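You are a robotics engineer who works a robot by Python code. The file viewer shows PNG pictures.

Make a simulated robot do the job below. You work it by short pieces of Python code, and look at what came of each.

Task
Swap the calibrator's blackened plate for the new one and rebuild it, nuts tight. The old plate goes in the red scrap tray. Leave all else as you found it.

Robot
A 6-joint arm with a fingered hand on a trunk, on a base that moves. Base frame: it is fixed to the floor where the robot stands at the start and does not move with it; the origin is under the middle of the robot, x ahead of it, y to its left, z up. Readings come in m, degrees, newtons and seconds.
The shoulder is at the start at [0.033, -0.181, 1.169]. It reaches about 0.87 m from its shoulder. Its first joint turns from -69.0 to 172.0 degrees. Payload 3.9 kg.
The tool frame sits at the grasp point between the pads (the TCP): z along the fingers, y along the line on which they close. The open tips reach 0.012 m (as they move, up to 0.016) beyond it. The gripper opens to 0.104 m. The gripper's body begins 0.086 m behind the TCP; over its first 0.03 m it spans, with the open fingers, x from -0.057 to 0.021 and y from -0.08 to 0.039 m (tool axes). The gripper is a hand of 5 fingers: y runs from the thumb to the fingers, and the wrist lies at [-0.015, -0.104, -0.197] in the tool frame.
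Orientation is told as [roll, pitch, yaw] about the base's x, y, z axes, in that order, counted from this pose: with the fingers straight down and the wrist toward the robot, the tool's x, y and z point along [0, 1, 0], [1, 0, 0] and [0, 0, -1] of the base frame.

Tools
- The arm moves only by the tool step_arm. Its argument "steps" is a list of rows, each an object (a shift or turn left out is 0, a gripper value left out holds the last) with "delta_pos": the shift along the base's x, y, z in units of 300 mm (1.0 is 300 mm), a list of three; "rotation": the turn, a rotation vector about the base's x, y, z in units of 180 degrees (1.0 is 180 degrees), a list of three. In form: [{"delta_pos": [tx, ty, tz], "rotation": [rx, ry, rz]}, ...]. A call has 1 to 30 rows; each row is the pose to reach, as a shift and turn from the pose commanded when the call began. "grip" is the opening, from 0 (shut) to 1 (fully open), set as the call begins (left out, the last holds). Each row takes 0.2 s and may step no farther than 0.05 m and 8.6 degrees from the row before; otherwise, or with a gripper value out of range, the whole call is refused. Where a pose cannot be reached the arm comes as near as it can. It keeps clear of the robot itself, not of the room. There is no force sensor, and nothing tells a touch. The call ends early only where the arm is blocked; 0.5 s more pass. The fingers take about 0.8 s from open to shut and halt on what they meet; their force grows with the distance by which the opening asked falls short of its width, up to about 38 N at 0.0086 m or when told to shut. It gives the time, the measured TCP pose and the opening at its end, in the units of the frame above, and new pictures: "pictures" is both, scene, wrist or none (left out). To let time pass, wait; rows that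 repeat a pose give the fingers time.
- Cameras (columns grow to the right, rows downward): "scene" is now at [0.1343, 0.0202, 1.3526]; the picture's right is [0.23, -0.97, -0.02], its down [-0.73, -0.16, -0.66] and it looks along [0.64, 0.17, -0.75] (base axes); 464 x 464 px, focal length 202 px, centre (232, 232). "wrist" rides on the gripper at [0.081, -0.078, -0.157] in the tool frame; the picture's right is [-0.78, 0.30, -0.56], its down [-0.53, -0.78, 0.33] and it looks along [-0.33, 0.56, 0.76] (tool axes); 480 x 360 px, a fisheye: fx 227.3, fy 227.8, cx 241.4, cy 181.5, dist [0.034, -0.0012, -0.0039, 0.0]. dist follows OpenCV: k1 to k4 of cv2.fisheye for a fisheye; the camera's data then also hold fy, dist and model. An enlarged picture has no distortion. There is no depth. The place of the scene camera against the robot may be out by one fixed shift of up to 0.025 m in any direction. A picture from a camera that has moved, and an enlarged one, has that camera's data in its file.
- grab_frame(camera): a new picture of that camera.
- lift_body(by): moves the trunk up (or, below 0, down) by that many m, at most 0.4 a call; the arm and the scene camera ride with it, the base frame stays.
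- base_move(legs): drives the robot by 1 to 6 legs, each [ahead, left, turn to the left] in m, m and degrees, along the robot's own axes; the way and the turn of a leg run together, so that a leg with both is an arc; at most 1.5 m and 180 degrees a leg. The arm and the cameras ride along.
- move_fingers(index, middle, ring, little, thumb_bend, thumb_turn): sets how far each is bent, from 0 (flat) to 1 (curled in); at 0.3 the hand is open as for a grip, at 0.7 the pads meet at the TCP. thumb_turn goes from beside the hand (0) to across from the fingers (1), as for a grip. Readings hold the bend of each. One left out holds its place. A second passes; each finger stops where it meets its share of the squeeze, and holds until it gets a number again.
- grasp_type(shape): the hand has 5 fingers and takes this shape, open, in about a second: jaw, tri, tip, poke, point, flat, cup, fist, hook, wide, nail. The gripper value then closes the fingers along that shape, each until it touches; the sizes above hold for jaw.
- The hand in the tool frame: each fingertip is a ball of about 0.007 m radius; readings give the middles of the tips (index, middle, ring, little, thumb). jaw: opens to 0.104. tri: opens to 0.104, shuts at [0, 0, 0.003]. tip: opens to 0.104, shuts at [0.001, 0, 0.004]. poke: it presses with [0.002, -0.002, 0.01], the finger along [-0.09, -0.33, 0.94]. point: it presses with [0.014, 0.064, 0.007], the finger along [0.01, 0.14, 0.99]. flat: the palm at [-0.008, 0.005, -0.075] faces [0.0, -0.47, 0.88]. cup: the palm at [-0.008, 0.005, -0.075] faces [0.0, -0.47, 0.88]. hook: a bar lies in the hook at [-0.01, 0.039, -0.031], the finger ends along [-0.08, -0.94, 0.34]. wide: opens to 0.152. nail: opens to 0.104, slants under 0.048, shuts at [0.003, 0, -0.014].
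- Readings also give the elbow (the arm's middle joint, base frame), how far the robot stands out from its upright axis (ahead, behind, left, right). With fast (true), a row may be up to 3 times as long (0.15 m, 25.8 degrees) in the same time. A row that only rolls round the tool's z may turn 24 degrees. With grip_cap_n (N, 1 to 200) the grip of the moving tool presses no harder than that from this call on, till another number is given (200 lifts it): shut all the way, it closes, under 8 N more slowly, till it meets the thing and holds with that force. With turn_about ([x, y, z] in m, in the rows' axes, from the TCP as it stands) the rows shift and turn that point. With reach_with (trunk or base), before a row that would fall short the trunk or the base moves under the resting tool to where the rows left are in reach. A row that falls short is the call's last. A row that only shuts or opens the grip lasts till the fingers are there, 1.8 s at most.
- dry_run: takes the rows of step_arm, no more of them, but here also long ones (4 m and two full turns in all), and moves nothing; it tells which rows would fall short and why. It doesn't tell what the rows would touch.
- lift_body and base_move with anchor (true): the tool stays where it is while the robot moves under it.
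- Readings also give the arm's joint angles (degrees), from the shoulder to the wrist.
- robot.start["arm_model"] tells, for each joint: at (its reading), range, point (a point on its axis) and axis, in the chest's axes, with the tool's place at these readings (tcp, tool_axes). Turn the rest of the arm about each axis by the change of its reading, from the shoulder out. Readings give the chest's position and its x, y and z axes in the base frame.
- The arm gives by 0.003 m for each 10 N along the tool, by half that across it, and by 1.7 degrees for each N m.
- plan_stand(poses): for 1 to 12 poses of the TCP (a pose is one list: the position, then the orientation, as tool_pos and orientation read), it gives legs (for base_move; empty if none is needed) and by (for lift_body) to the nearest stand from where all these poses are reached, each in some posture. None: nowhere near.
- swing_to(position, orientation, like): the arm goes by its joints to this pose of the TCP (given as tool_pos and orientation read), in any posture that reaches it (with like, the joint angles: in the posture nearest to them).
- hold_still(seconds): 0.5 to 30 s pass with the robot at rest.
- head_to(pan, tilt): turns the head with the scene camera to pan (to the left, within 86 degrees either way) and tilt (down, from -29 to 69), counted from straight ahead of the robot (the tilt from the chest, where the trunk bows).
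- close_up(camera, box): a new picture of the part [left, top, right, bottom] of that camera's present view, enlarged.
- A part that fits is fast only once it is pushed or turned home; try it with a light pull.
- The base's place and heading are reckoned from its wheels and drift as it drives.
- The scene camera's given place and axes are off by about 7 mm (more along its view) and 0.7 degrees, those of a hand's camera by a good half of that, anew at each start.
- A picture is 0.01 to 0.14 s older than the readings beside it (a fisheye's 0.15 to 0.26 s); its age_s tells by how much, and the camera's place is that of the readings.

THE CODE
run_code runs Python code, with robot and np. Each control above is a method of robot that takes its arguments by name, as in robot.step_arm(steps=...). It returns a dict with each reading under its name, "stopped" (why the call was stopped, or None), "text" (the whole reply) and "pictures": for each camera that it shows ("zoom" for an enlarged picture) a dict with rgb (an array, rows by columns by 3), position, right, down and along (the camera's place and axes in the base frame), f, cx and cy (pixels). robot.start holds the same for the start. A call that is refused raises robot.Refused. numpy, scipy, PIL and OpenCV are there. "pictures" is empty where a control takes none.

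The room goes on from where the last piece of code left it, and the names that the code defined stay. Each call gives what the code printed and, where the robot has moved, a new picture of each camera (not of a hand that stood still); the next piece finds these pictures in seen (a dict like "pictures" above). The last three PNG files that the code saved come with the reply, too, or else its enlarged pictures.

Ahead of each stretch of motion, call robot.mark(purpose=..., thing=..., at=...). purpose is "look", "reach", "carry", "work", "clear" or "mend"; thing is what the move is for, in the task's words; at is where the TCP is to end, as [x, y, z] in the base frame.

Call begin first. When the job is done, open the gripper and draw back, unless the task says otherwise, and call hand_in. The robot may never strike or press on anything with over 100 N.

Request:
begin()

```text
The code runs in /workdir/runs/start0.
time: 0.0
tool_pos: [0.3825, -0.2472, 1.0643]
orientation: [0.0, 0.0, 0.1]
gripper_width: 0.1035
shape: jaw
bend: [0.3, 0.3, 0.3, 0.3, 0.3, 0.97]
fingertips: [[0.0057, 0.058, 0.0027], [-0.011, 0.0595, 0.0041], [-0.0276, 0.0591, 0.0002], [-0.0436, 0.0568, -0.0189], [-0.0001, -0.0589, 0.0016]]
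joint angles: [46.7, 53.8, 0.0, 130.0, -116.4, 116.2, -144.8]
elbow: [0.1836, -0.4506, 1.0437]
trunk travel left (down, up): [-0.276, 0.181]
robot x, y, heading: [-0.0043, 0.0001, 0.2]
stands out: [0.459, 0.284, 0.284, 0.533]
chest position: [-0.0047, -0.0031, 1.171]
chest axes: [[0.9961, 0.0003, -0.0879], [0.0, 1.0, 0.0033], [0.0879, -0.0032, 0.9961]]
head pan, tilt: [13.4, 43.8]
at 0 s; pictures: scene, wrist
```

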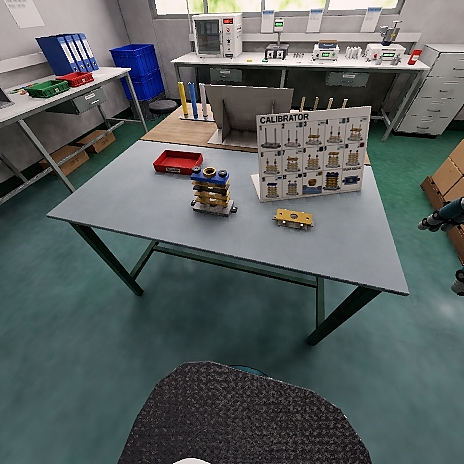

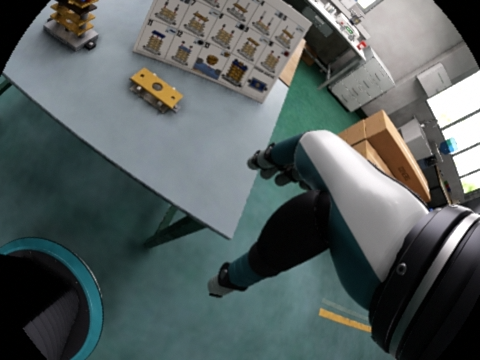

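```python
import numpy as np, json
from PIL import Image
print(robot.start.keys())
print({k:v for k,v in robot.start.items() if k not in ('pictures','text')})
for k,p in robot.start['pictures'].items():
    print(k,{a:b for a,b in p.items() if a!='rgb'})
def zoom(cam,box,name=None):
    r=robot.close_up(camera=cam,box=box)
    p=r['pictures']['zoom']
    if name: Image.fromarray(p['rgb']).save(name+'.png')
    return p
z1=zoom('scene',[250,100,375,210],'z1')
z2=zoom('scene',[175,150,255,230],'z2')
z3=zoom('scene',[255,185,335,245],'z3')
print({a:b for a,b in z1.items() if a!='rgb'}, z1['rgb'].shape)
```

```text
dict_keys(['stopped', 'text', 'time', 'tool_pos', 'orientation', 'gripper_width', 'shape', 'bend', 'fingertips', 'joint angles', 'elbow', 'trunk travel left (down, up)', 'robot x, y, heading', 'stands out', 'chest position', 'chest axes', 'head pan, tilt', 'pictures', 'arm_model'])
{'stopped': None, 'time': 0.0, 'tool_pos': [0.3825, -0.2472, 1.0643], 'orientation': [0.0, 0.0, 0.1], 'gripper_width': 0.1035, 'shape': 'jaw', 'bend': [0.3, 0.3, 0.3, 0.3, 0.3, 0.97], 'fingertips': [[0.0057, 0.058, 0.0027], [-0.011, 0.0595, 0.0041], [-0.0276, 0.0591, 0.0002], [-0.0436, 0.0568, -0.0189], [-0.0001, -0.0589, 0.0016]], 'joint angles': [46.7, 53.8, 0.0, 130.0, -116.4, 116.2, -144.8], 'elbow': [0.1836, -0.4506, 1.0437], 'trunk travel left (down, up)': [-0.276, 0.181], 'robot x, y, heading': [-0.0043, 0.0001, 0.2], 'stands out': [0.459, 0.284, 0.284, 0.533], 'chest position': [-0.0047, -0.0031, 1.171], 'chest axes': [[0.9961, 0.0003, -0.0879], [0.0, 1.0, 0.0033], [0.0879, -0.0032, 0.9961]], 'head pan, tilt': [13.4, 43.8], 'arm_model': {'at': [46.66, 53.84, 0.0, 130.02, -116.37, 116.16, -144.8], 'range': [[-66.0, 170.0], [-23.0, 147.0], [0.0, 0.0], [2.0, 144.0], [-164.0, 164.0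], [-115.0, 115.0], [-172.0, 172.0]], 'point': [[0.0386, -0.1078, 0.0013], [0.0386, -0.1775, 0.0016], [0.0812, -0.2578, -0.0383], [0.2012, -0.4451, -0.1097], [0.2483, -0.4129, -0.0258], [0.2731, -0.2551, 0.1183], [0.31, -0.2553, 0.0775]], 'axis': [[-0.0003, -1.0, 0.0032], [-0.6855, -0.0022, -0.7281], [0.0, 0.0, 0.0], [-0.588, -0.5881, 0.5554], [0.2488, 0.5218, 0.816], [-0.4285, 0.8148, -0.3904], [0.6699, -0.0035, -0.7424]], 'slides': [False, False, False, False, False, False, False], 'tcp': [0.3946, -0.241, -0.069], 'tool_axes': [[-0.0007, 1.0, -0.0053], [0.9961, 0.0011, 0.0882], [0.0882, -0.0052, -0.9961]]}}
scene {'position': array([0.1343, 0.0202, 1.3526]), 'right': array([ 0.2307, -0.9727, -0.0235]), 'down': array([-0.7337, -0.1581, -0.6608]), 'along': array([ 0.6391,  0.1697, -0.7502]), 'f': 201.8, 'cx': 232.0, 'cy': 232.0, 'age_s': 0.022}
wrist {'position': array([ 0.3039, -0.1679,  1.2221]), 'right': array([ 0.297 , -0.7763,  0.556 ]), 'down': array([-0.7774, -0.5346, -0.3313]), 'along': array([ 0.5544, -0.3338, -0.7624]), 'f': 227.3, 'cx': 241.4, 'cy': 181.5, 'fy': 227.8, 'dist': array([ 0.034 , -0.0012, -0.0039,  0.    ]), 'model': 'fisheye', 'age_s': 0.193}
{'position': array([0.1343, 0.0202, 1.3526]), 'right': array([ 0.2307, -0.9727, -0.0235]), 'down': array([-0.7337, -0.1581, -0.6608]), 'along': array([ 0.6391,  0.1697, -0.7502]), 'f': 749.2, 'cx': -66.8, 'cy': 517.8, 'age_s': 0.022} (464, 464, 3)
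at 0 s; pictures: z1.png, z2.png, z3.png
```

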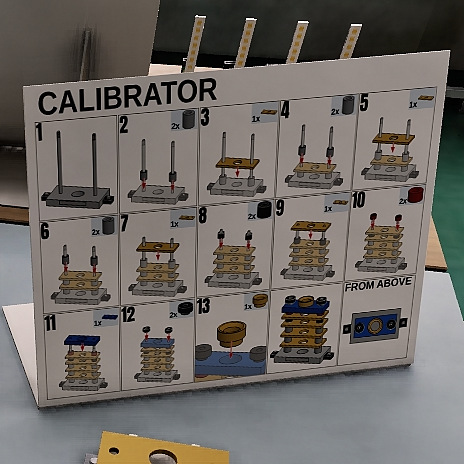

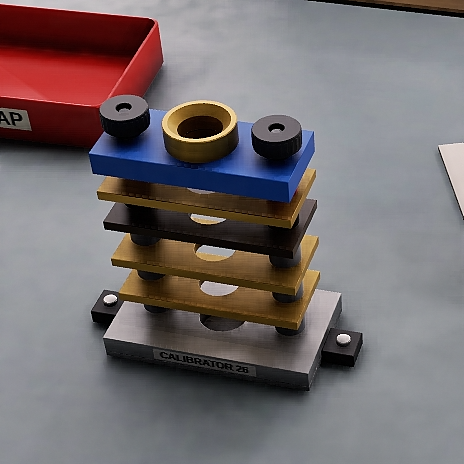

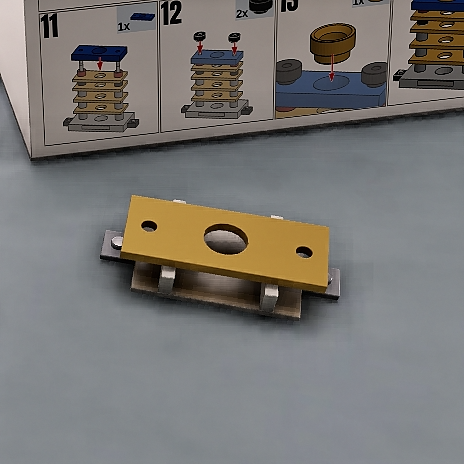

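```python
def zoomup(cam,box,name,scale=2):
    p=zoom(cam,box)
    im=Image.fromarray(p['rgb']); im=im.resize((im.width*scale,im.height*scale),Image.LANCZOS); im.save(name+'.png')
    return p
a=zoomup('scene',[255,110,315,170],'z1')
a=zoomup('scene',[308,105,372,169],'z2')
a=zoomup('scene',[290,145,366,205],'z3')
```

```text
at 0 s; pictures: z1.png, z2.png, z3.png
```

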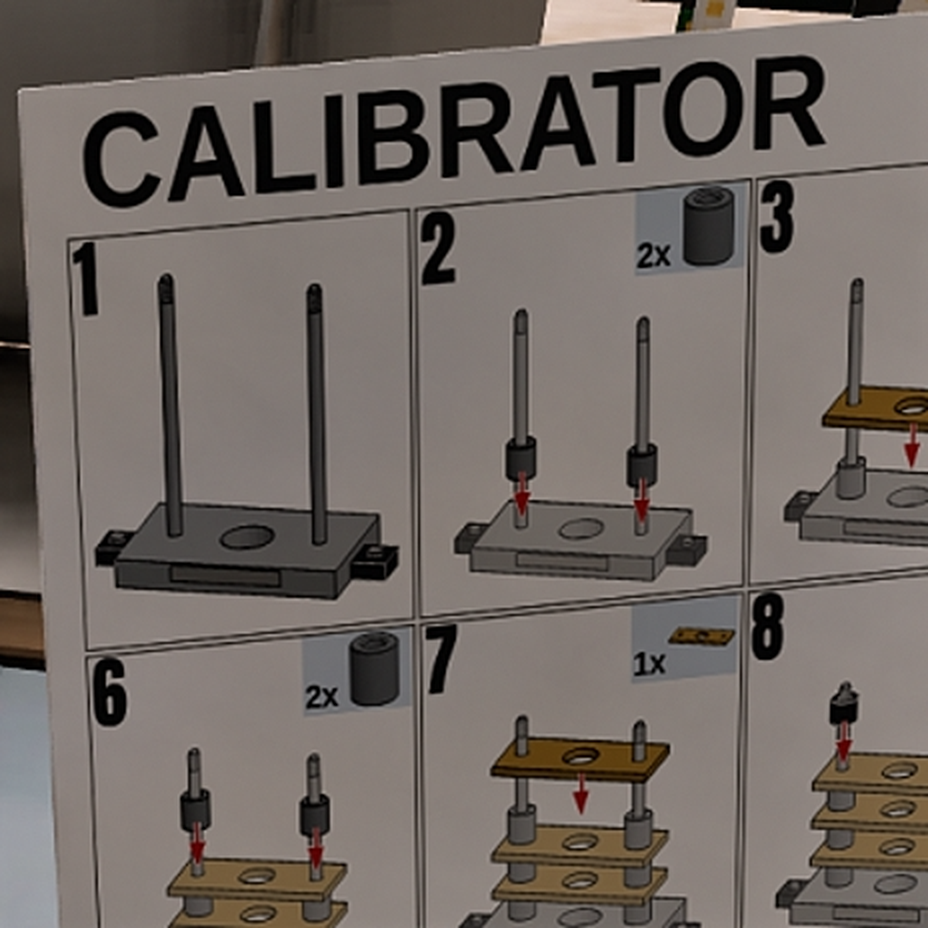

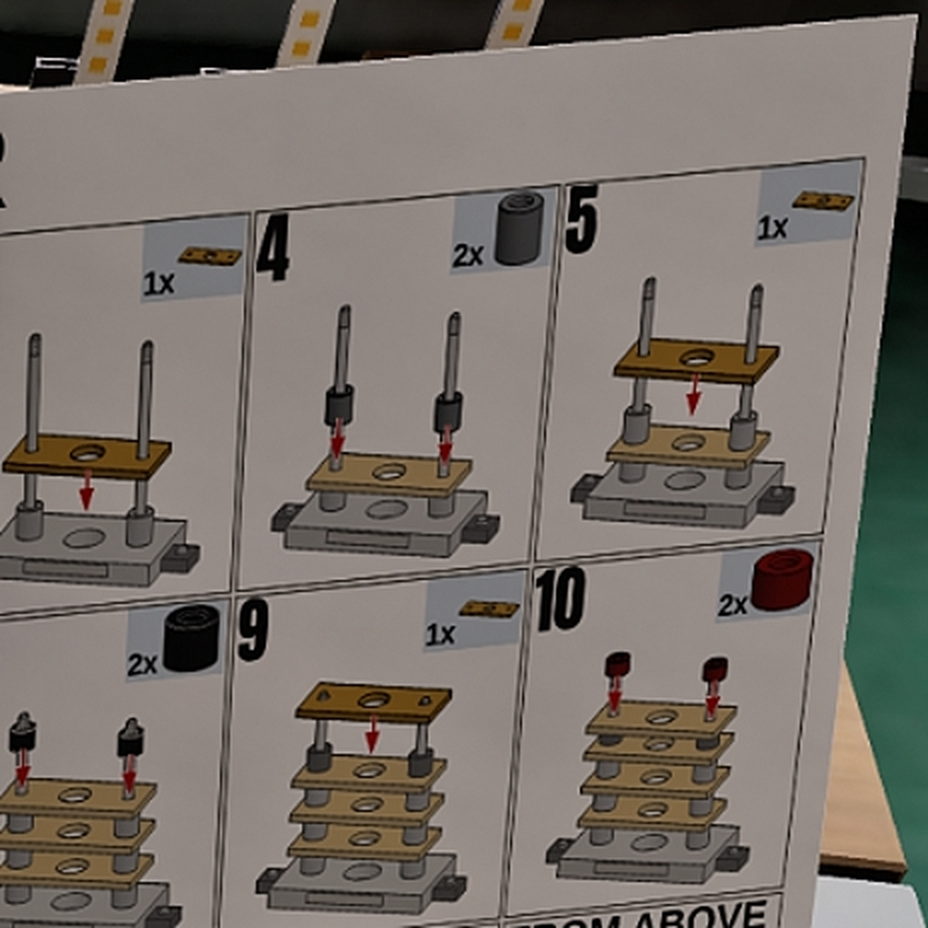

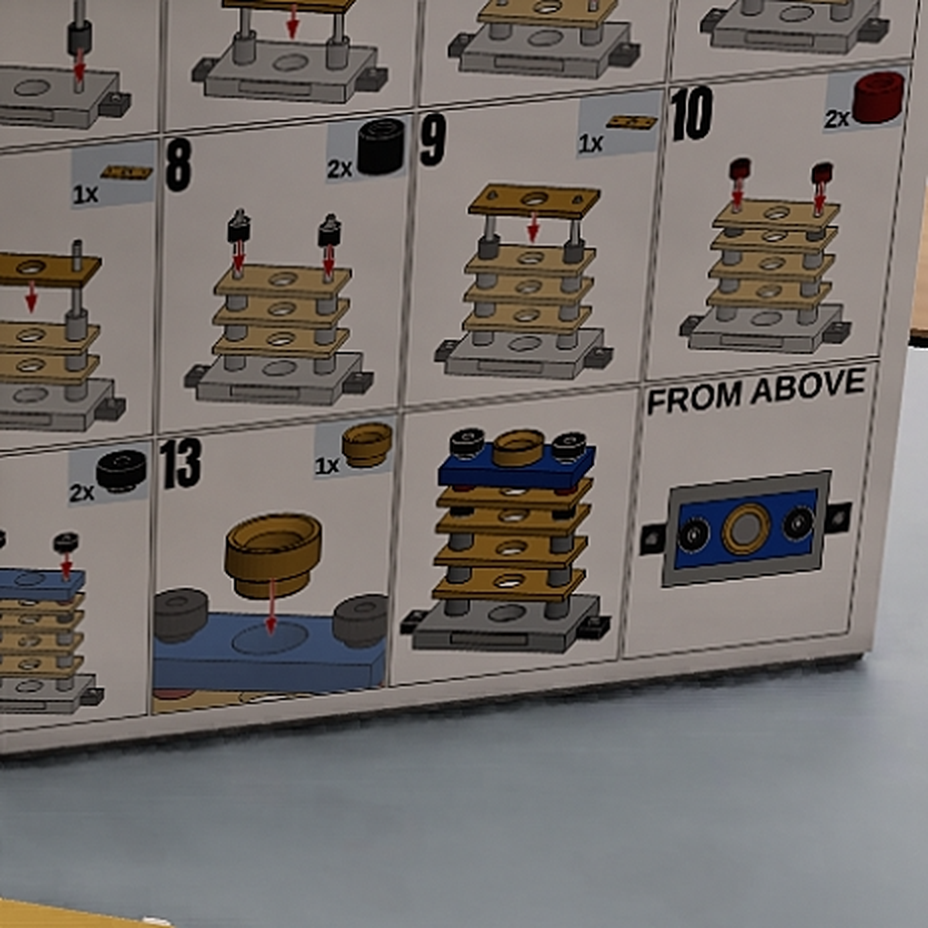

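```python
w1=zoomup('wrist',[30,0,120,68],'z1')
w2=zoomup('wrist',[110,55,200,123],'z2')
s1=zoomup('scene',[145,135,222,195],'z3')
for p in (w1,w2,s1): print({a:b for a,b in p.items() if a!='rgb'}, p['rgb'].shape)
```

```text
{'position': array([ 0.3039, -0.1679,  1.2221]), 'right': array([ 0.297 , -0.7763,  0.556 ]), 'down': array([-0.7774, -0.5346, -0.3313]), 'along': array([ 0.5544, -0.3338, -0.7624]), 'f': 310.0, 'cx': 664.7, 'cy': 664.7, 'age_s': 0.193} (480, 480, 3)
{'position': array([ 0.3039, -0.1679,  1.2221]), 'right': array([ 0.297 , -0.7763,  0.556 ]), 'down': array([-0.7774, -0.5346, -0.3313]), 'along': array([ 0.5544, -0.3338, -0.7624]), 'f': 898.1, 'cx': 648.6, 'cy': 670.2, 'age_s': 0.193} (480, 480, 3)
{'position': array([0.1343, 0.0202, 1.3526]), 'right': array([ 0.2307, -0.9727, -0.0235]), 'down': array([-0.7337, -0.1581, -0.6608]), 'along': array([ 0.6391,  0.1697, -0.7502]), 'f': 1216.3, 'cx': 524.3, 'cy': 635.7, 'age_s': 0.022} (464, 464, 3)
at 0 s; pictures: z1.png, z2.png, z3.png
```

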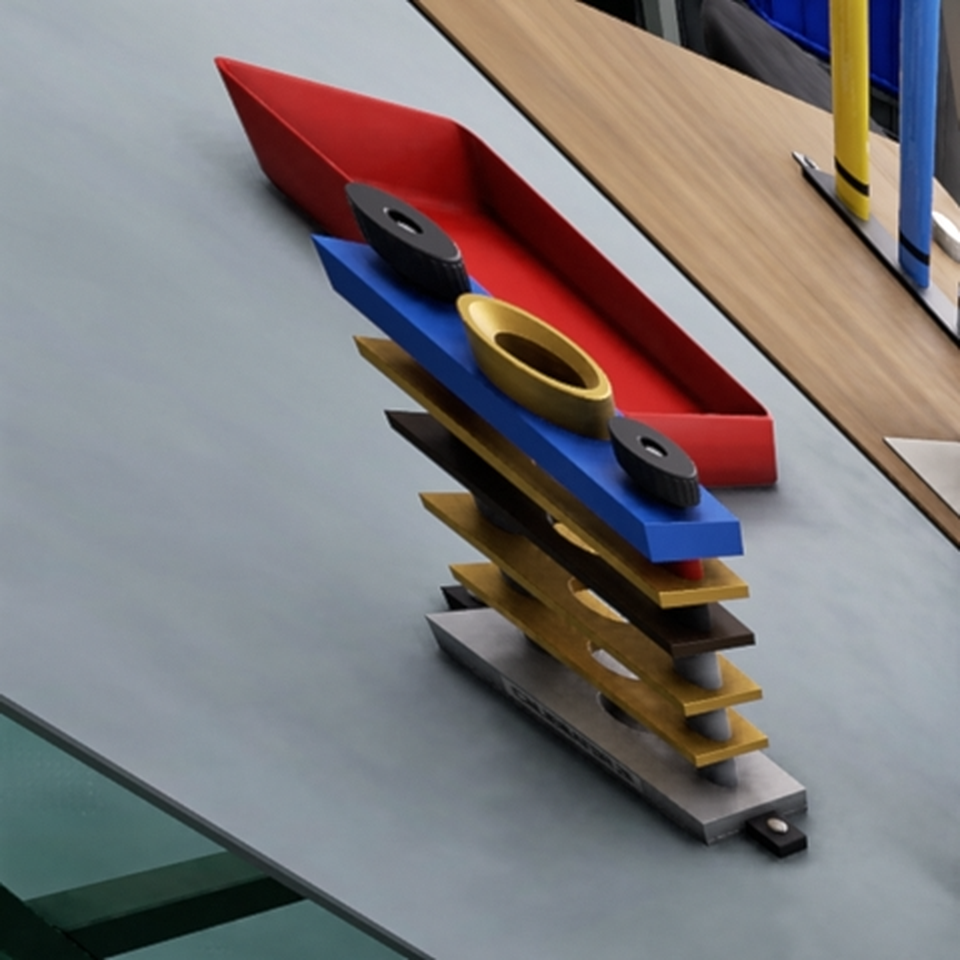

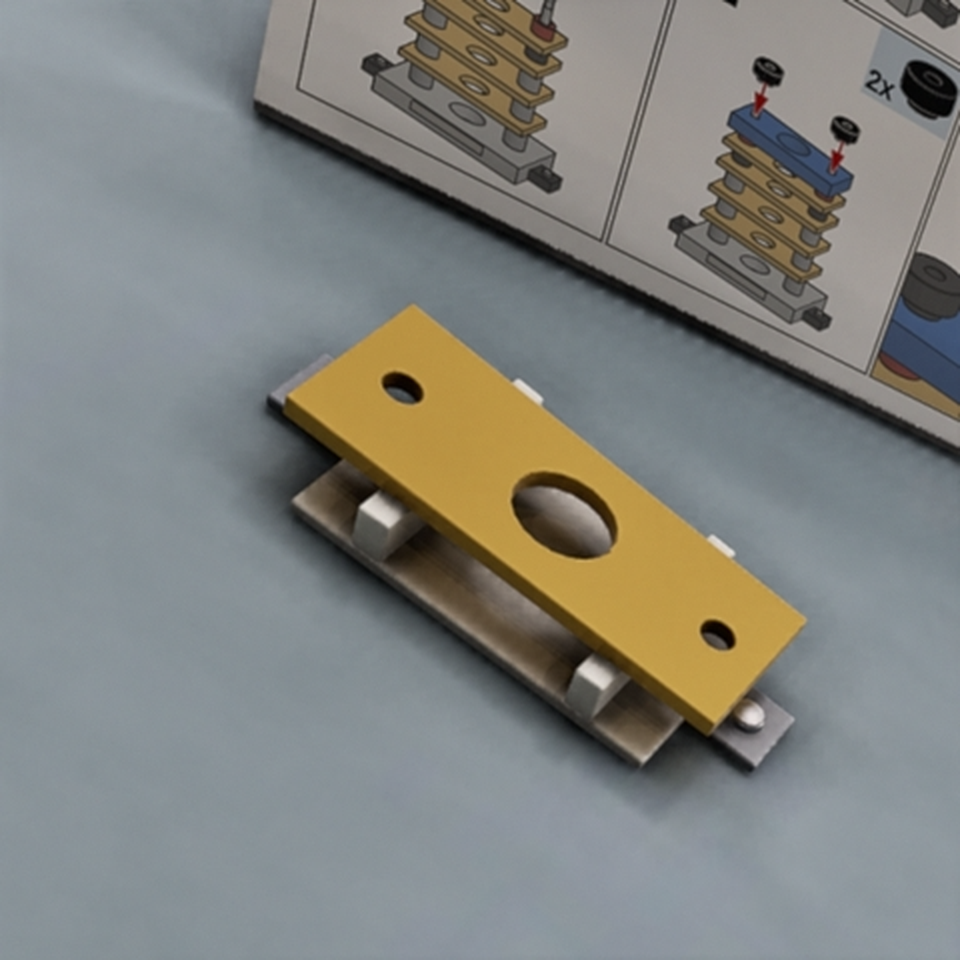

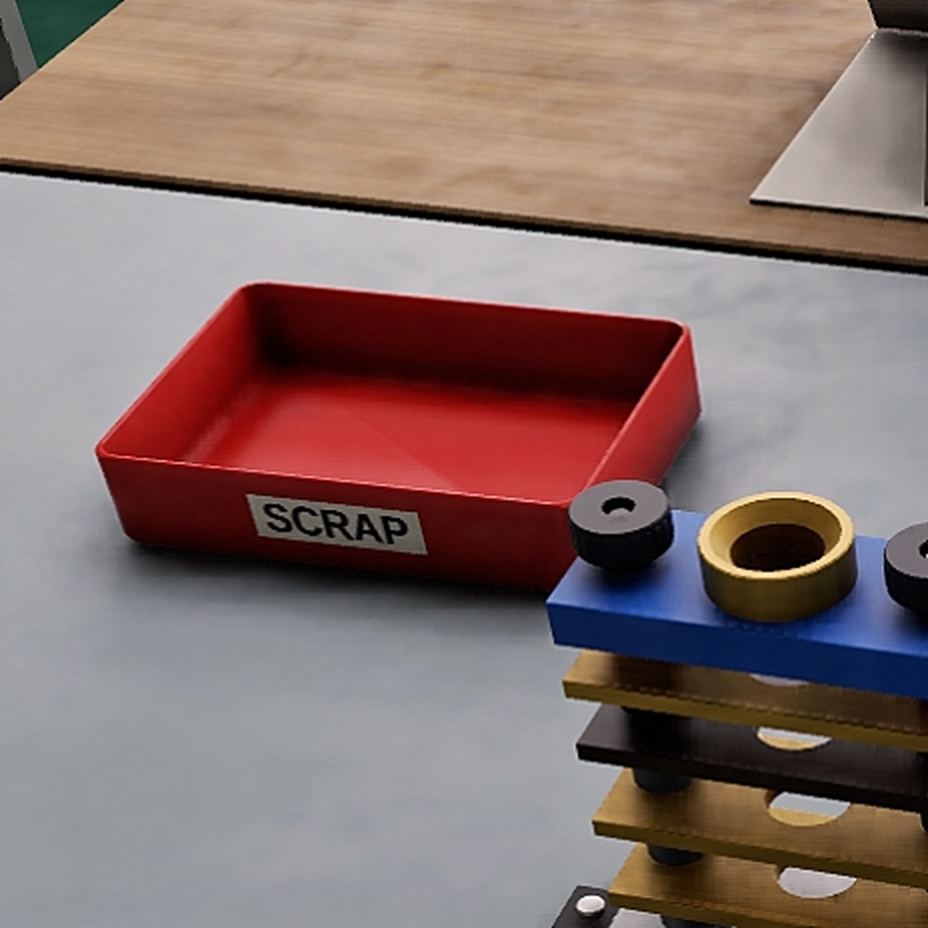

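```python
np.set_printoptions(precision=4,suppress=True,linewidth=150)
def ray(p,u,v,s=1):
    # s: upscaling of the picture in which u,v were read
    u=(u+0.5)/s-0.5 if s!=1 else u; v=(v+0.5)/s-0.5 if s!=1 else v
    x=(u-p['cx'])/p['f']; y=(v-p['cy'])/p.get('fy',p['f'])
    if p.get('model')=='fisheye':
        td=np.hypot(x,y); th=td; k=p['dist']
        for i in range(20): th=td/(1+k[0]*th**2+k[1]*th**4+k[2]*th**6+k[3]*th**8)
        d=np.array([np.sin(th)*x/td,np.sin(th)*y/td,np.cos(th)])
    else: d=np.array([x,y,1.])
    D=d[0]*np.array(p['right'])+d[1]*np.array(p['down'])+d[2]*np.array(p['along'])
    return np.array(p['position'],float),D/np.linalg.norm(D)
def tri(rays):
    A=np.zeros((3,3));b=np.zeros(3)
    for o,d in rays:
        M=np.eye(3)-np.outer(d,d);A+=M;b+=M@o
    X=np.linalg.solve(A,b)
    return X,[round(float(np.linalg.norm(np.cross(X-o,d))),4) for o,d in rays]
def onz(r,z):
    o,d=r; return o+d*(z-o[2])/d[2]
def proj(p,X):
    X=np.atleast_2d(X)-np.array(p['position'])
    x=X@np.array(p['right']);y=X@np.array(p['down']);z=X@np.array(p['along'])
    if p.get('model')=='fisheye':
        r=np.hypot(x,y);th=np.arctan2(r,z);k=p['dist'];td=th*(1+k[0]*th**2+k[1]*th**4+k[2]*th**6+k[3]*th**8)
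        return np.c_[p['cx']+p['f']*td*x/r,p['cy']+p['fy']*td*y/r]
    return np.c_[p['cx']+p['f']*x/z,p['cy']+p['f']*y/z]
pairs={'nutL':((z2,124,104),(w1,403,220)),'nutR':((z2,276,127),(w1,651,446)),
'blueFL':((z2,89,152),(w1,312,235)),'blueFR':((z2,289,183),(w1,647,523)),'blueBR':((z2,314,131),(w1,741,521)),
'baseFL':((z2,103,337),(w1,426,616)),'baseFR':((z2,310,374),(w1,703,824)),'baseBR':((z2,342,292),(w1,806,789)),
'screwR':((z2,343,338),(w1,779,825)),
'p4FR':((z2,292,222),(w1,660,594)),'p3FR':((z2,294,252),(w1,673,644)),'p2FR':((z2,296,289),(w1,685,703)),'p1FR':((z2,298,323),(w1,694,754)),
'newBL':((z3,132,195),(w2,414,304)),'newBR':((z3,329,226),(w2,806,621)),'newFR':((z3,328,286),(w2,708,725)),'newFL':((z3,121,251),(w2,286,400)),
'newhL':((z3,149,226),(w2,403,387)),'newhR':((z3,304,252),(w2,717,634)),'standFR':((z3,300,317),(w2,641,765)),'standFL':((z3,131,289),(w2,293,505))}
T0={}
for k,(a,b) in pairs.items():
    X,e=tri([ray(a[0],a[1],a[2]),ray(b[0],b[1],b[2],2)]); T0[k]=X; print(k,X,e)
```

```text
nutL [0.6921 0.2857 0.9782] [0.0122, 0.0122]
nutR [0.6874 0.193  0.9781] [0.0115, 0.0115]
blueFL [0.6682 0.3013 0.9605] [0.0114, 0.0114]
blueFR [0.6628 0.1796 0.9612] [0.0099, 0.0099]
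blueBR [0.7138 0.178  0.9618] [0.0109, 0.0109]
baseFL [0.653  0.3097 0.8293] [0.0109, 0.0109]
baseFR [0.6429 0.1661 0.8349] [0.01, 0.01]
baseBR [0.722  0.164  0.8356] [0.0111, 0.0111]
screwR [0.6849 0.1547 0.8298] [0.0103, 0.0103]
p4FR [0.6602 0.1782 0.9364] [0.0102, 0.0102]
p3FR [0.661  0.1781 0.9151] [0.0096, 0.0096]
p2FR [0.6601 0.1777 0.888 ] [0.0096, 0.0096]
p1FR [0.6579 0.1768 0.8626] [0.0097, 0.0097]
newBL [ 0.6966 -0.0053  0.8483] [0.0096, 0.0096]
newBR [ 0.683  -0.1217  0.8574] [0.0094, 0.0094]
newFR [ 0.6288 -0.1195  0.8618] [0.0089, 0.0089]
newFL [ 0.6459 -0.0037  0.8479] [0.0096, 0.0096]
newhL [ 0.6703 -0.0179  0.8491] [0.0092, 0.0092]
newhR [ 0.6597 -0.1075  0.8564] [0.0086, 0.0086]
standFR [ 0.625  -0.1103  0.838 ] [0.0086, 0.0086]
standFL [ 0.6367 -0.0135  0.8277] [0.0088, 0.0088]
at 0 s; pictures: none, as the robot has not moved
```

```python
from scipy.spatial.transform import Rotation as Rot
from scipy.optimize import least_squares
S0=robot.start['pictures']['scene']; W0=robot.start['pictures']['wrist']
for n,(u,v) in {'FL':(47,215),'FR':(409,294),'BL':(140,140),'BR':(371,166)}.items():
    print(n,onz(ray(S0,u,v),0.82))
for n,(u,v) in {'cardL':(260,202),'cardR':(361,195),'cardbackL':(251,175)}.items():
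    print(n,onz(ray(S0,u,v),0.82))
for n,(u,v) in {'trayFL':(97,450),'trayBL':(245,283),'trayBR':(688,322),'trayFR':(575,502)}.items():
    print(n,onz(ray(s1,u,v,2),0.855))
print('table FR by wrist',tri([ray(S0,409,294),ray(W0,231,238)]))
print('card top R',tri([ray(S0,371,107),ray(W0,312,24)]))
AM=robot.start['arm_model']
q0=np.array(AM['at']); PT=np.array(AM['point']); AX=np.array(AM['axis']); RNG=np.array(AM['range'])
tcp0=np.array(AM['tcp']); TA0=np.array(AM['tool_axes']).T
def fk(q,allpts=False):
    R=np.eye(3);t=np.zeros(3);pts=[]
    for i in range(7):
        pts.append(R@PT[i]+t)
        if i==2: continue
        Ri=Rot.from_rotvec(AX[i]/np.linalg.norm(AX[i])*np.radians(q[i]-q0[i])).as_matrix()
        t=R@(PT[i]-Ri@PT[i])+t; R=R@Ri
    if allpts: return R@tcp0+t,R@TA0,np.array(pts)
    return R@tcp0+t,R@TA0
R0=np.array([[0,1,0],[1,0,0],[0,0,-1.]]).T
def Rtool(rpy): return Rot.from_euler('xyz',rpy,degrees=True).as_matrix()@R0
CH=np.array(robot.start['chest position']);CA=np.array(robot.start['chest axes']).T
p,R=fk(q0);print(CA@p+CH,(CA@R).round(3))
print(np.linalg.norm(PT[3]-PT[1]),np.linalg.norm(PT[5]-PT[3]),TA0.T@(PT[5]-tcp0),TA0.T@AX[6])
```

```text
FL [0.5216 0.8707 0.82  ]
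FR [ 0.4712 -0.3802  0.82  ]
BL [1.1897 0.853  0.82  ]
BR [ 1.1389 -0.414   0.82  ]
cardL [0.7685 0.0675 0.82  ]
cardR [ 0.896  -0.3297  0.82  ]
cardbackL [0.9515 0.1358 0.82  ]
trayFL [0.9    0.6005 0.855 ]
trayBL [1.0387 0.6036 0.855 ]
trayBR [1.0419 0.4029 0.855 ]
trayFR [0.9008 0.3998 0.855 ]
table FR by wrist (array([ 0.4446, -0.3467,  0.8634]), [0.0011, 0.0011])
card top R (array([ 1.0647, -0.2746,  1.0758]), [0.0122, 0.0122])
[ 0.3823 -0.2438  1.0668] [[-0.001  1.     0.   ]
 [ 1.     0.001 -0.002]
 [-0.002  0.    -1.   ]]
0.3323194396962056 0.3053745405236003 [-0.015  -0.1045 -0.1972] [-0.      0.6018  0.7986]
at 0 s; pictures: none, as the robot has not moved
```

```python
from PIL import ImageDraw
def toolpose(r): return np.array(r['tool_pos']),Rtool(r['orientation'])
def tips(r):
    p,R=toolpose(r); return np.array(r['fingertips'])@R.T+p
def draw(p,pts,name,scale=2,lines=None,rad=None,col=(0,255,0)):
    im=Image.fromarray(p['rgb']); im=im.resize((im.width*scale,im.height*scale),Image.LANCZOS); d=ImageDraw.Draw(im)
    if pts is not None and len(pts):
        uv=(proj(p,pts)+0.5)*scale-0.5
        for (u,v),X in zip(uv,np.atleast_2d(pts)):
            d.line([u-4,v,u+4,v],fill=col);d.line([u,v-4,u,v+4],fill=col)
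    for L in lines or []:
        uv=(proj(p,L)+0.5)*scale-0.5
        d.line([tuple(x) for x in uv],fill=col,width=1)
    im.save(name+'.png')
f1=zoom('scene',[364,195,464,295]); draw(f1,tips(robot.start),'z1')
f2=zoom('wrist',[190,130,330,310]); draw(f2,tips(robot.start),'z2')
print(tips(robot.start))
f3=zoomup('scene',[0,130,464,464],'z3')
```

```text
[[ 0.4405 -0.2414  1.0616]
 [ 0.442  -0.2581  1.0602]
 [ 0.4416 -0.2747  1.0641]
 [ 0.4394 -0.2907  1.0832]
 [ 0.3236 -0.2474  1.0627]]
at 0 s; pictures: z1.png, z2.png, z3.png
```

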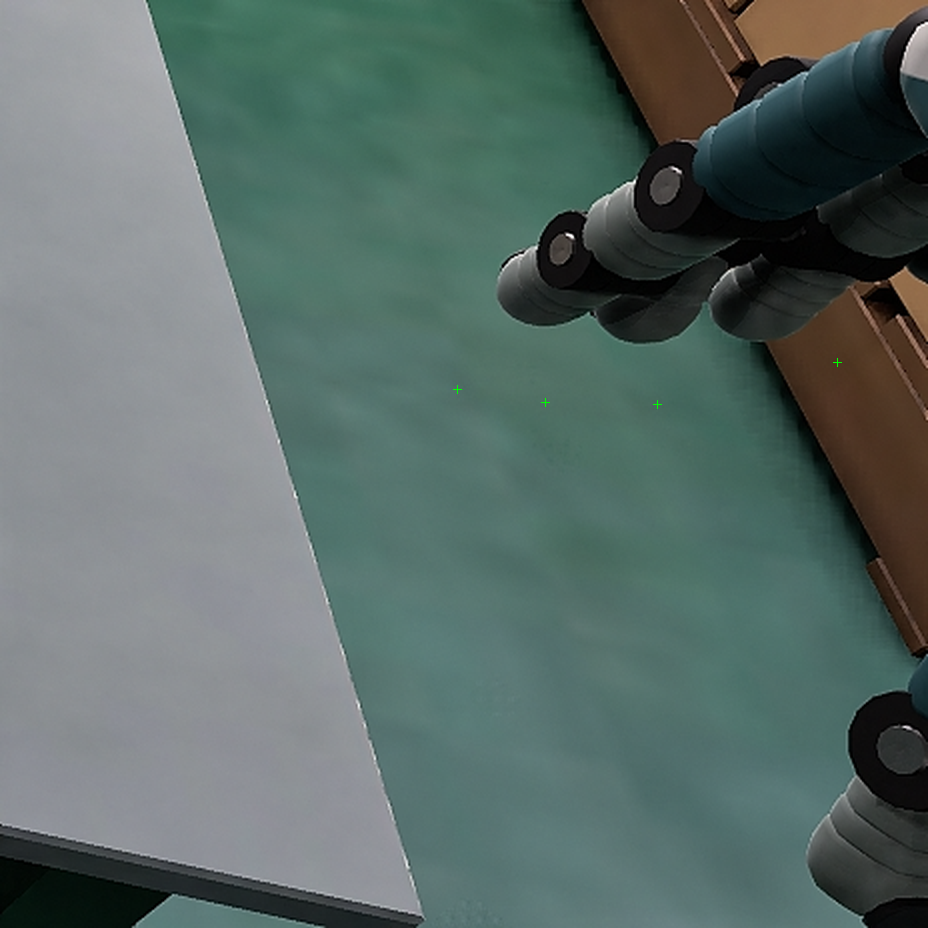

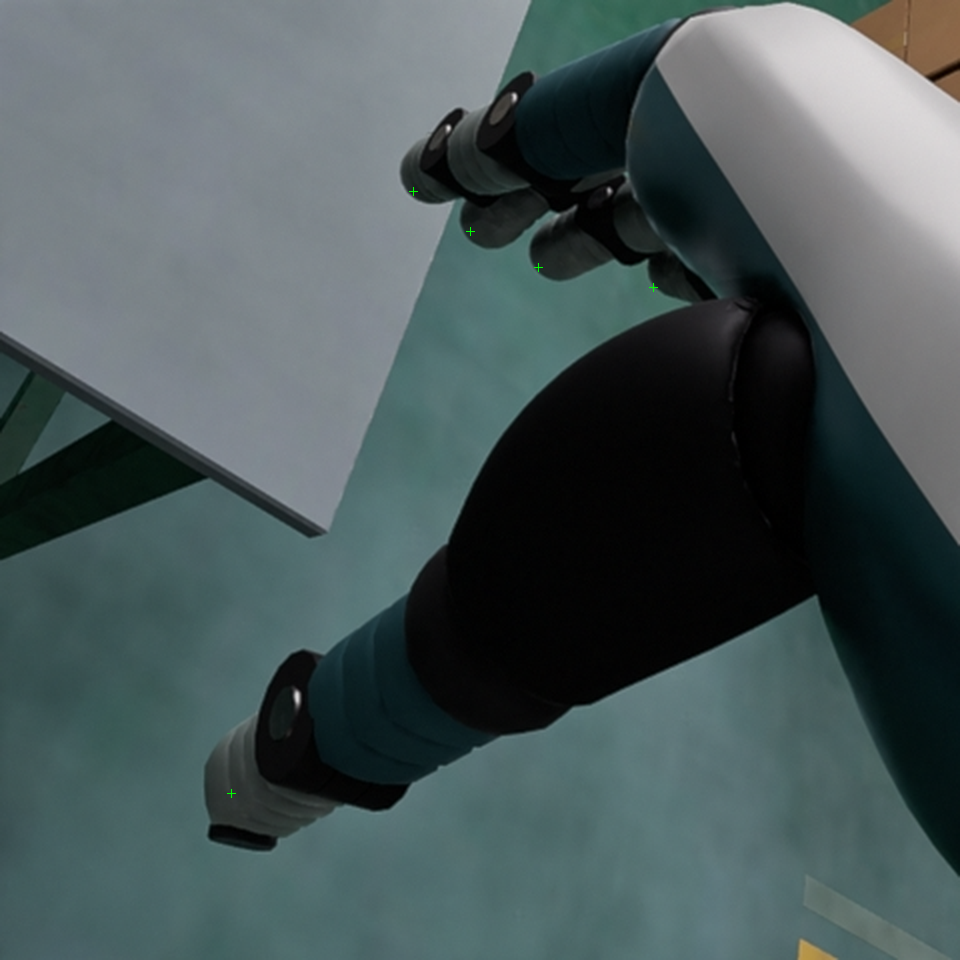

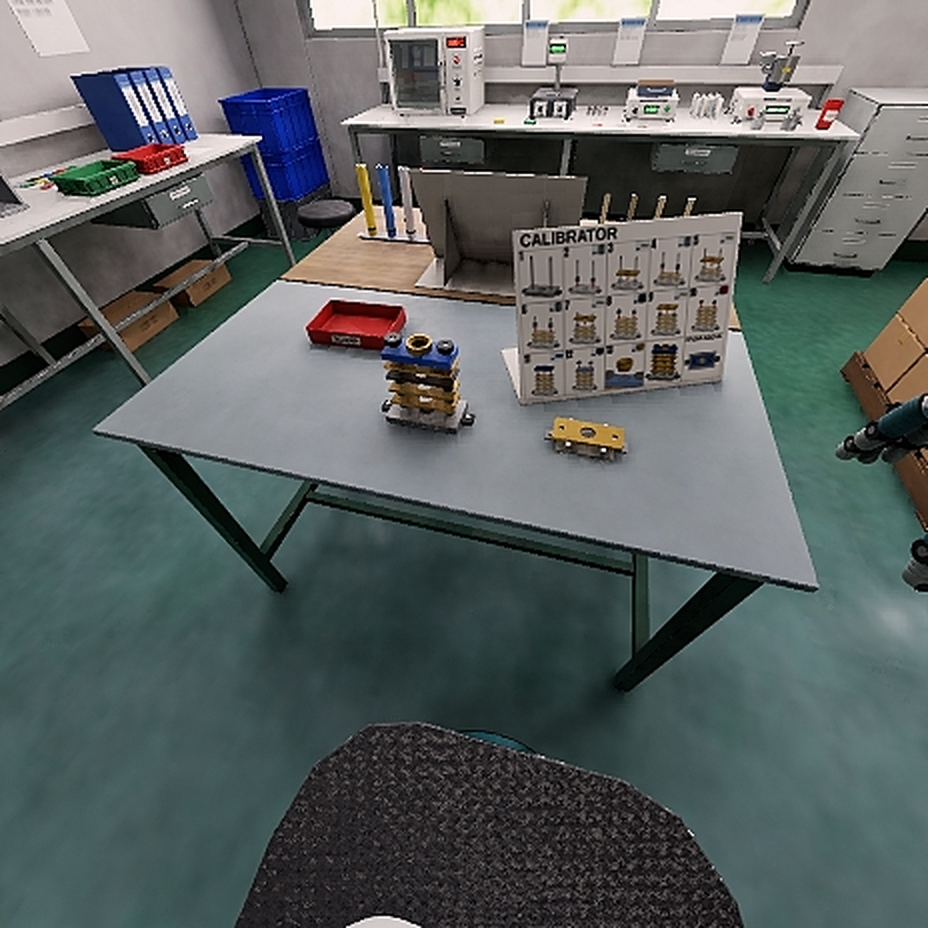

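```python
def adj(p,c):
    # c: shift (3) and rotation vector (3), in the camera's own axes
    M=np.array([p['right'],p['down'],p['along']],float).T
    U,_,Vt=np.linalg.svd(M);M=U@Vt
    q=dict(p);q['position']=np.array(p['position'])+M@c[:3]
    M2=M@Rot.from_rotvec(c[3:6]).as_matrix()
    q['right'],q['down'],q['along']=M2.T
    return q
def px(u,v,s): return (np.array([u,v],float)+0.5)/s-0.5
obs=[]
names=list(pairs)
for i,k in enumerate(names):
    a,b=pairs[k]; obs.append((0,a[0],px(a[1],a[2],1),i)); obs.append((1,b[0],px(b[1],b[2],2),i))
names.append('tabFR'); obs.append((0,f1,px(424,916,2),len(names)-1)); obs.append((1,f2,px(329,531,2),len(names)-1)); T0['tabFR']=np.array([0.45,-0.35,0.85])
tp=tips(robot.start)
fix=[(0,f1,px(530,289,2),tp[0]),(0,f1,px(632,308,2),tp[1]),(0,f1,px(745,306,2),tp[2]),(0,f1,px(848,852,2),tp[4]),
     (1,f2,px(424,175,2),tp[0]),(1,f2,px(484,222,2),tp[1]),(1,f2,px(554,255,2),tp[2]),(1,f2,px(240,790,2),tp[4])]
def res(x):
    c=[x[:6],x[6:12]];P=x[12:].reshape(-1,3);r=[]
    for ci,p,uv,i in obs: r+=list((proj(adj(p,c[ci]),P[i])[0]-uv)/1.0)
    for ci,p,uv,X in fix: r+=list((proj(adj(p,c[ci]),X)[0]-uv)/4.0)
    r+=list(c[0][:3]/0.015)+list(c[0][3:]/0.01)+list(c[1][:3]/0.003)+list(c[1][3:]/0.006)
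    I=names.index
    for g in (['nutL','nutR'],['blueFL','blueFR','blueBR'],['baseFL','baseFR','baseBR'],['newBL','newBR','newFL','newhL','newhR']):
        z=P[[I(k) for k in g],2]; r+=list((z-z.mean())/0.0005)
    r.append((P[I('baseFR'),2]-P[I('tabFR'),2]-0.015)/0.003)
    return np.array(r)
x0=np.r_[np.zeros(12),np.array([T0[k] for k in names]).ravel()]
sol=least_squares(res,x0,loss='soft_l1'); print(sol.x[:12],sol.cost)
for k,X in zip(names,sol.x[12:].reshape(-1,3)): print(k,X)
CS=sol.x[:6].copy();CW=sol.x[6:12].copy()
print(adj(S0,CS)['position']-S0['position'])
```

```text
[ 0.0003  0.0166  0.0075 -0.0091 -0.0122 -0.0033 -0.001   0.002   0.002  -0.0019 -0.0042  0.0009] 14.407577822309982
nutL [0.6964 0.2982 0.9588]
nutR [0.6915 0.203  0.9587]
blueFL [0.6706 0.3135 0.9413]
blueFR [0.6652 0.1891 0.9414]
blueBR [0.7184 0.1881 0.9414]
baseFL [0.6554 0.324  0.8058]
baseFR [0.6499 0.1793 0.806 ]
baseBR [0.733  0.1777 0.8059]
screwR [0.6927 0.1673 0.8014]
p4FR [0.6632 0.1882 0.9156]
p3FR [0.664  0.1885 0.8931]
p2FR [0.6638 0.1888 0.8645]
p1FR [0.6624 0.1886 0.8377]
newBL [0.7109 0.0026 0.8151]
newBR [ 0.7067 -0.1198  0.8152]
newFR [ 0.6489 -0.1176  0.82  ]
newFL [0.6576 0.0041 0.8151]
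newhL [ 0.6844 -0.0105  0.8151]
newhR [ 0.681  -0.1046  0.8152]
standFR [ 0.6447 -0.1077  0.7948]
standFL [ 0.6493 -0.0058  0.7924]
tabFR [ 0.4695 -0.3836  0.79  ]
[-0.0073 -0.0016 -0.0166]
at 0 s; pictures: none, as the robot has not moved
```

```python
S0c=adj(S0,CS); s1c=adj(s1,CS)
for n,(u,v) in {'FL':(47,215),'FR':(409,294),'BL':(140,140),'BR':(371,166),'cardL':(260,202),'cardR':(361,195),'cardbackL':(251,175),'legFLtop':(71,224)}.items():
    print(n,onz(ray(S0c,u,v),0.79))
for n,(u,v) in {'legL':(140,294),'legR':(311,344)}.items():
    print(n,onz(ray(S0c,u,v),0.0))
for n,(u,v) in {'trayFL':(97,450),'trayBL':(245,283),'trayBR':(688,322),'trayFR':(575,502)}.items():
    print(n,onz(ray(s1c,u,v,2),0.83))
print('trayFLbottom',onz(ray(s1c,128,540,2),0.79))
print(tri([ray(s1c,688,322,2),ray(adj(w1,CW),768,408,2)]),tri([ray(s1c,97,450,2),ray(adj(w1,CW),217,60,2)]))
IDX=[0,1,3,4,5,6]
def jac(q):
    R=np.eye(3);t=np.zeros(3);P=[];A=[]
    for i in IDX:
        a=AX[i]/np.linalg.norm(AX[i]);P.append(R@PT[i]+t);A.append(R@a)
        th=np.radians(q[i]-q0[i]);K=np.array([[0,-a[2],a[1]],[a[2],0,-a[0]],[-a[1],a[0],0]])
        Ri=np.eye(3)+np.sin(th)*K+(1-np.cos(th))*K@K
        t=R@(PT[i]-Ri@PT[i])+t; R=R@Ri
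    p=R@tcp0+t;A=np.array(A);P=np.array(P)
    return p,R@TA0,np.r_[np.cross(A,p-P).T,A.T]
def ik(p,R,q,ch=None,ca=None,it=40):
    ch=CH if ch is None else ch; ca=CA if ca is None else ca
    pc=ca.T@(p-ch);Rc=ca.T@R;q=np.array(q,float)
    for i in range(it):
        pp,RR,J=jac(q)
        e=np.r_[pc-pp,Rot.from_matrix(Rc@RR.T).as_rotvec()]
        if np.linalg.norm(e)<1e-5: break
        dq=np.linalg.solve(J.T@J+1e-4*np.eye(6),J.T@e); m=np.abs(dq).max()
        if m>0.3: dq*=0.3/m
        q[IDX]+=np.degrees(dq); q=np.clip(q,RNG[:,0],RNG[:,1])
    return q,np.linalg.norm(e[:3])+0.1*np.linalg.norm(e[3:])
def yawrange(p,ch,ca=None,qs=None):
    best=None
    for y0 in (20,50,-10):
        q,e=ik(p,Rtool([0,0,y0]),q0 if qs is None else qs,ch,ca,it=80)
        if e<1e-3: best=y0;break
    if best is None: return None
    out=[]
    for s in (-5,5):
        y=best;qq=q
        while abs(y)<200:
            q2,e=ik(p,Rtool([0,0,y+s]),qq,ch,ca,it=15)
            if e>1e-3 or np.abs(q2-qq).max()>30:break
            y+=s;qq=q2
        out.append(y)
    return out
import time
t=time.time()
for lift in (0,0.09,0.18):
  print('lift',lift)
  for dx in (0.40,0.46,0.52,0.58):
    print(dx,[yawrange(np.array([dx,dy,0.955]),CH+[0,0,lift]) for dy in (-0.3,-0.2,-0.1,0,0.1)])
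print(time.time()-t)
```

```text
FL [0.5091 0.8976 0.79  ]
FR [ 0.4677 -0.3816  0.79  ]
BL [1.1807 0.8756 0.79  ]
BR [ 1.1327 -0.4032  0.79  ]
cardL [0.7635 0.076  0.79  ]
cardR [ 0.8924 -0.3231  0.79  ]
cardbackL [0.9458 0.1467 0.79  ]
legFLtop [0.488  0.7618 0.79  ]
legL [ 0.5417  0.8295 -0.    ]
legR [ 0.4977 -0.3241  0.    ]
trayFL [0.8864 0.6135 0.83  ]
trayBL [1.0234 0.6164 0.83  ]
trayBR [1.0271 0.4141 0.83  ]
trayFR [0.8878 0.4107 0.83  ]
trayFLbottom [0.8854 0.6133 0.79  ]
(array([1.0171, 0.4098, 0.8352]), [0.0003, 0.0003]) (array([0.89  , 0.6166, 0.8266]), [0.0008, 0.0008])
lift 0
0.4 [[-35, 0], [-5, 25], None, None, None]
0.46 [[-30, 10], None, None, None, None]
0.52 [[-30, 0], None, None, None, None]
0.58 [[-20, -10], None, None, None, None]
lift 0.09
0.4 [[-45, 20], [-15, 20], None, None, None]
0.46 [[-35, 5], [-10, 5], None, None, None]
0.52 [[-25, 0], None, None, None, None]
0.58 [[-20, -10], None, None, None, None]
lift 0.18
0.4 [[-30, 10], None, None, None, None]
0.46 [[-25, 0], None, None, None, None]
0.52 [[-20, -5], None, None, None, None]
0.58 [None, None, None, None, None]
9.775152206420898
at 0 s; pictures: none, as the robot has not moved
```

```python
rng=np.random.default_rng(0)
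def allik(p,R,ch,ca=None,n=30):
    sols=[]
    for k in range(n):
        qs=rng.uniform(RNG[:,0],RNG[:,1]); q,e=ik(p,R,qs,ch,ca,it=50)
        if e<1e-3 and not any(np.abs(q-s).max()<3 for s in sols): sols.append(q)
    return sols
for lift in (0,0.15):
  for pos in ([0.46,-0.2,0.955],[0.46,0.0,0.955]):
    for y in (-60,-30,0,30,60,90,120):
        print(lift,pos,y,[s.round(0).tolist() for s in allik(np.array(pos),Rtool([0,0,y]),CH+[0,0,lift],n=14)])
```

```text
0 [0.46, -0.2, 0.955] -60 []
0 [0.46, -0.2, 0.955] -30 [[33.0, -22.0, 0.0, 121.0, -42.0, -109.0, 6.0]]
0 [0.46, -0.2, 0.955] 0 [[-27.0, 147.0, 0.0, 136.0, 22.0, -30.0, 129.0], [32.0, 30.0, 0.0, 124.0, -148.0, 110.0, -162.0]]
0 [0.46, -0.2, 0.955] 30 [[-28.0, 139.0, 0.0, 117.0, -36.0, 2.0, 154.0]]
0 [0.46, -0.2, 0.955] 60 [[36.0, 34.0, 0.0, 101.0, -112.0, 104.0, 142.0], [-31.0, 137.0, 0.0, 116.0, 12.0, 19.0, 80.0], [34.0, 23.0, 0.0, 124.0, 64.0, -115.0, -19.0]]
0 [0.46, -0.2, 0.955] 90 [[-38.0, 146.0, 0.0, 103.0, 14.0, 45.0, 57.0]]
0 [0.46, -0.2, 0.955] 120 []
0 [0.46, 0.0, 0.955] -60 []
0 [0.46, 0.0, 0.955] -30 []
0 [0.46, 0.0, 0.955] 0 []
0 [0.46, 0.0, 0.955] 30 []
0 [0.46, 0.0, 0.955] 60 []
0 [0.46, 0.0, 0.955] 90 []
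0 [0.46, 0.0, 0.955] 120 []
0.15 [0.46, -0.2, 0.955] -60 []
0.15 [0.46, -0.2, 0.955] -30 [[12.0, -20.0, 0.0, 114.0, -35.0, -85.0, 18.0]]
0.15 [0.46, -0.2, 0.955] 0 [[11.0, 26.0, 0.0, 118.0, -158.0, 85.0, -168.0], [11.0, -8.0, 0.0, 121.0, -7.0, -90.0, -4.0]]
0.15 [0.46, -0.2, 0.955] 30 [[13.0, 8.0, 0.0, 121.0, 24.0, -94.0, -19.0]]
0.15 [0.46, -0.2, 0.955] 60 [[18.0, 17.0, 0.0, 114.0, 49.0, -100.0, -40.0], [20.0, 30.0, 0.0, 94.0, -119.0, 87.0, 127.0]]
0.15 [0.46, -0.2, 0.955] 90 [[29.0, 25.0, 0.0, 81.0, -118.0, 105.0, 97.0], [28.0, 16.0, 0.0, 103.0, 59.0, -115.0, -64.0]]
0.15 [0.46, -0.2, 0.955] 120 []
0.15 [0.46, 0.0, 0.955] -60 []
0.15 [0.46, 0.0, 0.955] -30 []
0.15 [0.46, 0.0, 0.955] 0 []
0.15 [0.46, 0.0, 0.955] 30 []
0.15 [0.46, 0.0, 0.955] 60 [[21.0, -6.0, 0.0, 102.0, -154.0, 96.0, 128.0]]
0.15 [0.46, 0.0, 0.955] 90 [[29.0, -4.0, 0.0, 88.0, -145.0, 107.0, 104.0]]
0.15 [0.46, 0.0, 0.955] 120 []
at 0 s; pictures: none, as the robot has not moved
```

```python
AXn=AX/np.maximum(np.linalg.norm(AX,axis=1,keepdims=True),1e-9)
KK=[np.array([[0,-a[2],a[1]],[a[2],0,-a[0]],[-a[1],a[0],0]]) for a in AXn]
def jacB(Q):
    n=len(Q);R=np.tile(np.eye(3),(n,1,1));t=np.zeros((n,3));P=[];A=[]
    for i in IDX:
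        P.append(R@PT[i]+t);A.append(R@AXn[i])
        th=np.radians(Q[:,i]-q0[i])[:,None,None]
        Ri=np.eye(3)+np.sin(th)*KK[i]+(1-np.cos(th))*(KK[i]@KK[i])
        t=np.einsum('nij,nj->ni',R,PT[i]-Ri@PT[i])+t; R=R@Ri
    p=R@tcp0+t;A=np.stack(A,1);P=np.stack(P,1)
    return p,R@TA0,np.concatenate([np.cross(A,p[:,None]-P),A],2).transpose(0,2,1),P
def ikB(Pc,Rc,Q,it=25,margin=2):
    Q=Q.copy()
    for i in range(it):
        pp,RR,J,_=jacB(Q)
        e=np.c_[Pc-pp,Rot.from_matrix(Rc@RR.transpose(0,2,1)).as_rotvec()]
        JT=J.transpose(0,2,1)
        dq=np.linalg.solve(JT@J+1e-4*np.eye(6),JT@e[:,:,None])[:,:,0]
        m=np.abs(dq).max(1,keepdims=True);dq*=np.minimum(1,0.3/np.maximum(m,1e-9))
        Q[:,IDX]+=np.degrees(dq);Q[:,IDX]=np.clip(Q[:,IDX],RNG[IDX,0]+margin,RNG[IDX,1]-margin)
    return Q,np.linalg.norm(e[:,:3],axis=1)+0.1*np.linalg.norm(e[:,3:],axis=1)
qB=np.array([13,15,0,115,20,-90,-10.]);qA=np.array([20,30,0,115,-140,95,-155.])
def ymap(pos,seed,yaws):
    # pos relative to the chest origin (base axes); the seed is turned with the target
    Pc=pos@CA; ok=[]
    for y in yaws:
        Rc=np.tile(CA.T@Rtool([0,0,y]),(len(pos),1,1))
        Q,e=ikB(Pc,Rc,np.tile(seed,(len(pos),1)))
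        ok.append((e<1e-3)&(np.sign(Q[:,5])==np.sign(seed[5])))
    return np.array(ok).T
yaws=np.arange(-120,151,10)
t=time.time()
xs=[0.36,0.42,0.48,0.54];ys=[-0.6,-0.5,-0.4,-0.3,-0.2,-0.1]
for nm,seed in (('B',qB),('A',qA)):
  for lift in (0.06,0.12,0.18):
    pos=np.array([[x,y,0.955-1.171-lift] for x in xs for y in ys]);ok=ymap(pos,seed,yaws)
    print(nm,lift)
    for i,x in enumerate(xs):
        print('  ',x,[(int(yaws[o].min()),int(yaws[o].max()),int(o.sum())) if o.any() else None for o in ok[i*len(ys):(i+1)*len(ys)]])
print(time.time()-t)
```

```text
B 0.06
   0.36 [(60, 70, 2), (80, 100, 3), (90, 110, 3), (80, 110, 4), (70, 90, 3), None]
   0.42 [(-100, 60, 8), (-70, 80, 6), (-50, 90, 6), (-60, 90, 15), (-10, 80, 10), None]
   0.48 [(-120, 50, 18), (-80, 70, 16), (-70, 80, 16), (-70, 80, 16), (-30, 70, 11), (30, 30, 1)]
   0.54 [(-120, 20, 15), (-120, 70, 20), (-90, 70, 17), (-80, 70, 16), (-80, 70, 16), (20, 50, 4)]
B 0.12
   0.36 [(-110, 80, 6), (-90, 100, 6), (-70, 110, 7), (-80, 110, 12), (-10, 90, 6), None]
   0.42 [(-120, 60, 12), (-90, 90, 11), (-80, 90, 12), (-80, 90, 18), (-20, 80, 11), (40, 50, 2)]
   0.48 [(-120, 40, 17), (-110, 80, 20), (-90, 80, 18), (-90, 90, 19), (-90, 80, 14), (30, 60, 4)]
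   0.54 [(-110, 20, 14), (-120, 60, 19), (-110, 80, 20), (-100, 80, 19), (-90, 80, 18), (20, 80, 7)]
B 0.18
   0.36 [(-120, 80, 11), (-100, 100, 11), (-90, 110, 13), (-100, 110, 22), (-10, 100, 12), (50, 70, 3)]
   0.42 [(-120, 50, 17), (-110, 90, 19), (-100, 100, 21), (-100, 100, 21), (-30, 90, 13), (40, 70, 4)]
   0.48 [(-120, 30, 16), (-120, 80, 21), (-110, 90, 21), (-100, 90, 20), (-100, 90, 20), (20, 80, 7)]
   0.54 [(-100, 10, 12), (-120, 50, 18), (-120, 90, 22), (-110, 100, 22), (-110, 90, 21), (10, 100, 10)]
A 0.06
   0.36 [(-110, -100, 2), (-100, -90, 2), (-70, -60, 2), (-40, -20, 3), (0, 20, 3), None]
   0.42 [(-100, -70, 4), (-80, -60, 3), (-60, -30, 4), (-40, 10, 6), (-10, 10, 3), None]
   0.48 [(-80, -30, 6), (-70, -20, 6), (-50, -10, 5), (-30, 0, 4), (-10, 0, 2), None]
   0.54 [(-60, -40, 3), (-50, -30, 3), (-40, -10, 4), (-20, -10, 2), None, None]
A 0.12
   0.36 [(-120, -90, 4), (-100, -80, 3), (-80, -50, 4), (-40, 0, 5), (-10, 20, 4), None]
   0.42 [(-100, -60, 5), (-90, -50, 5), (-60, -20, 5), (-30, 10, 5), (-10, 10, 3), None]
   0.48 [(-70, -30, 5), (-70, -20, 6), (-50, -10, 5), (-30, 0, 4), (0, 0, 1), None]
   0.54 [(-60, -40, 3), (-50, -30, 3), (-40, -20, 3), (-20, -10, 2), None, None]
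A 0.18
   0.36 [(-120, -70, 6), (-110, -60, 6), (-70, -30, 5), (-30, 20, 6), (0, 10, 2), None]
   0.42 [(-90, -30, 7), (-80, -10, 8), (-50, 0, 6), (-20, 0, 3), (0, 0, 1), None]
   0.48 [(-70, -40, 4), (-60, -20, 5), (-40, -10, 4), (-20, 0, 3), None, None]
   0.54 [(-50, -40, 2), (-50, -30, 3), (-30, -20, 2), (-10, -10, 1), None, None]
6.858811855316162
at 0 s; pictures: none, as the robot has not moved
```

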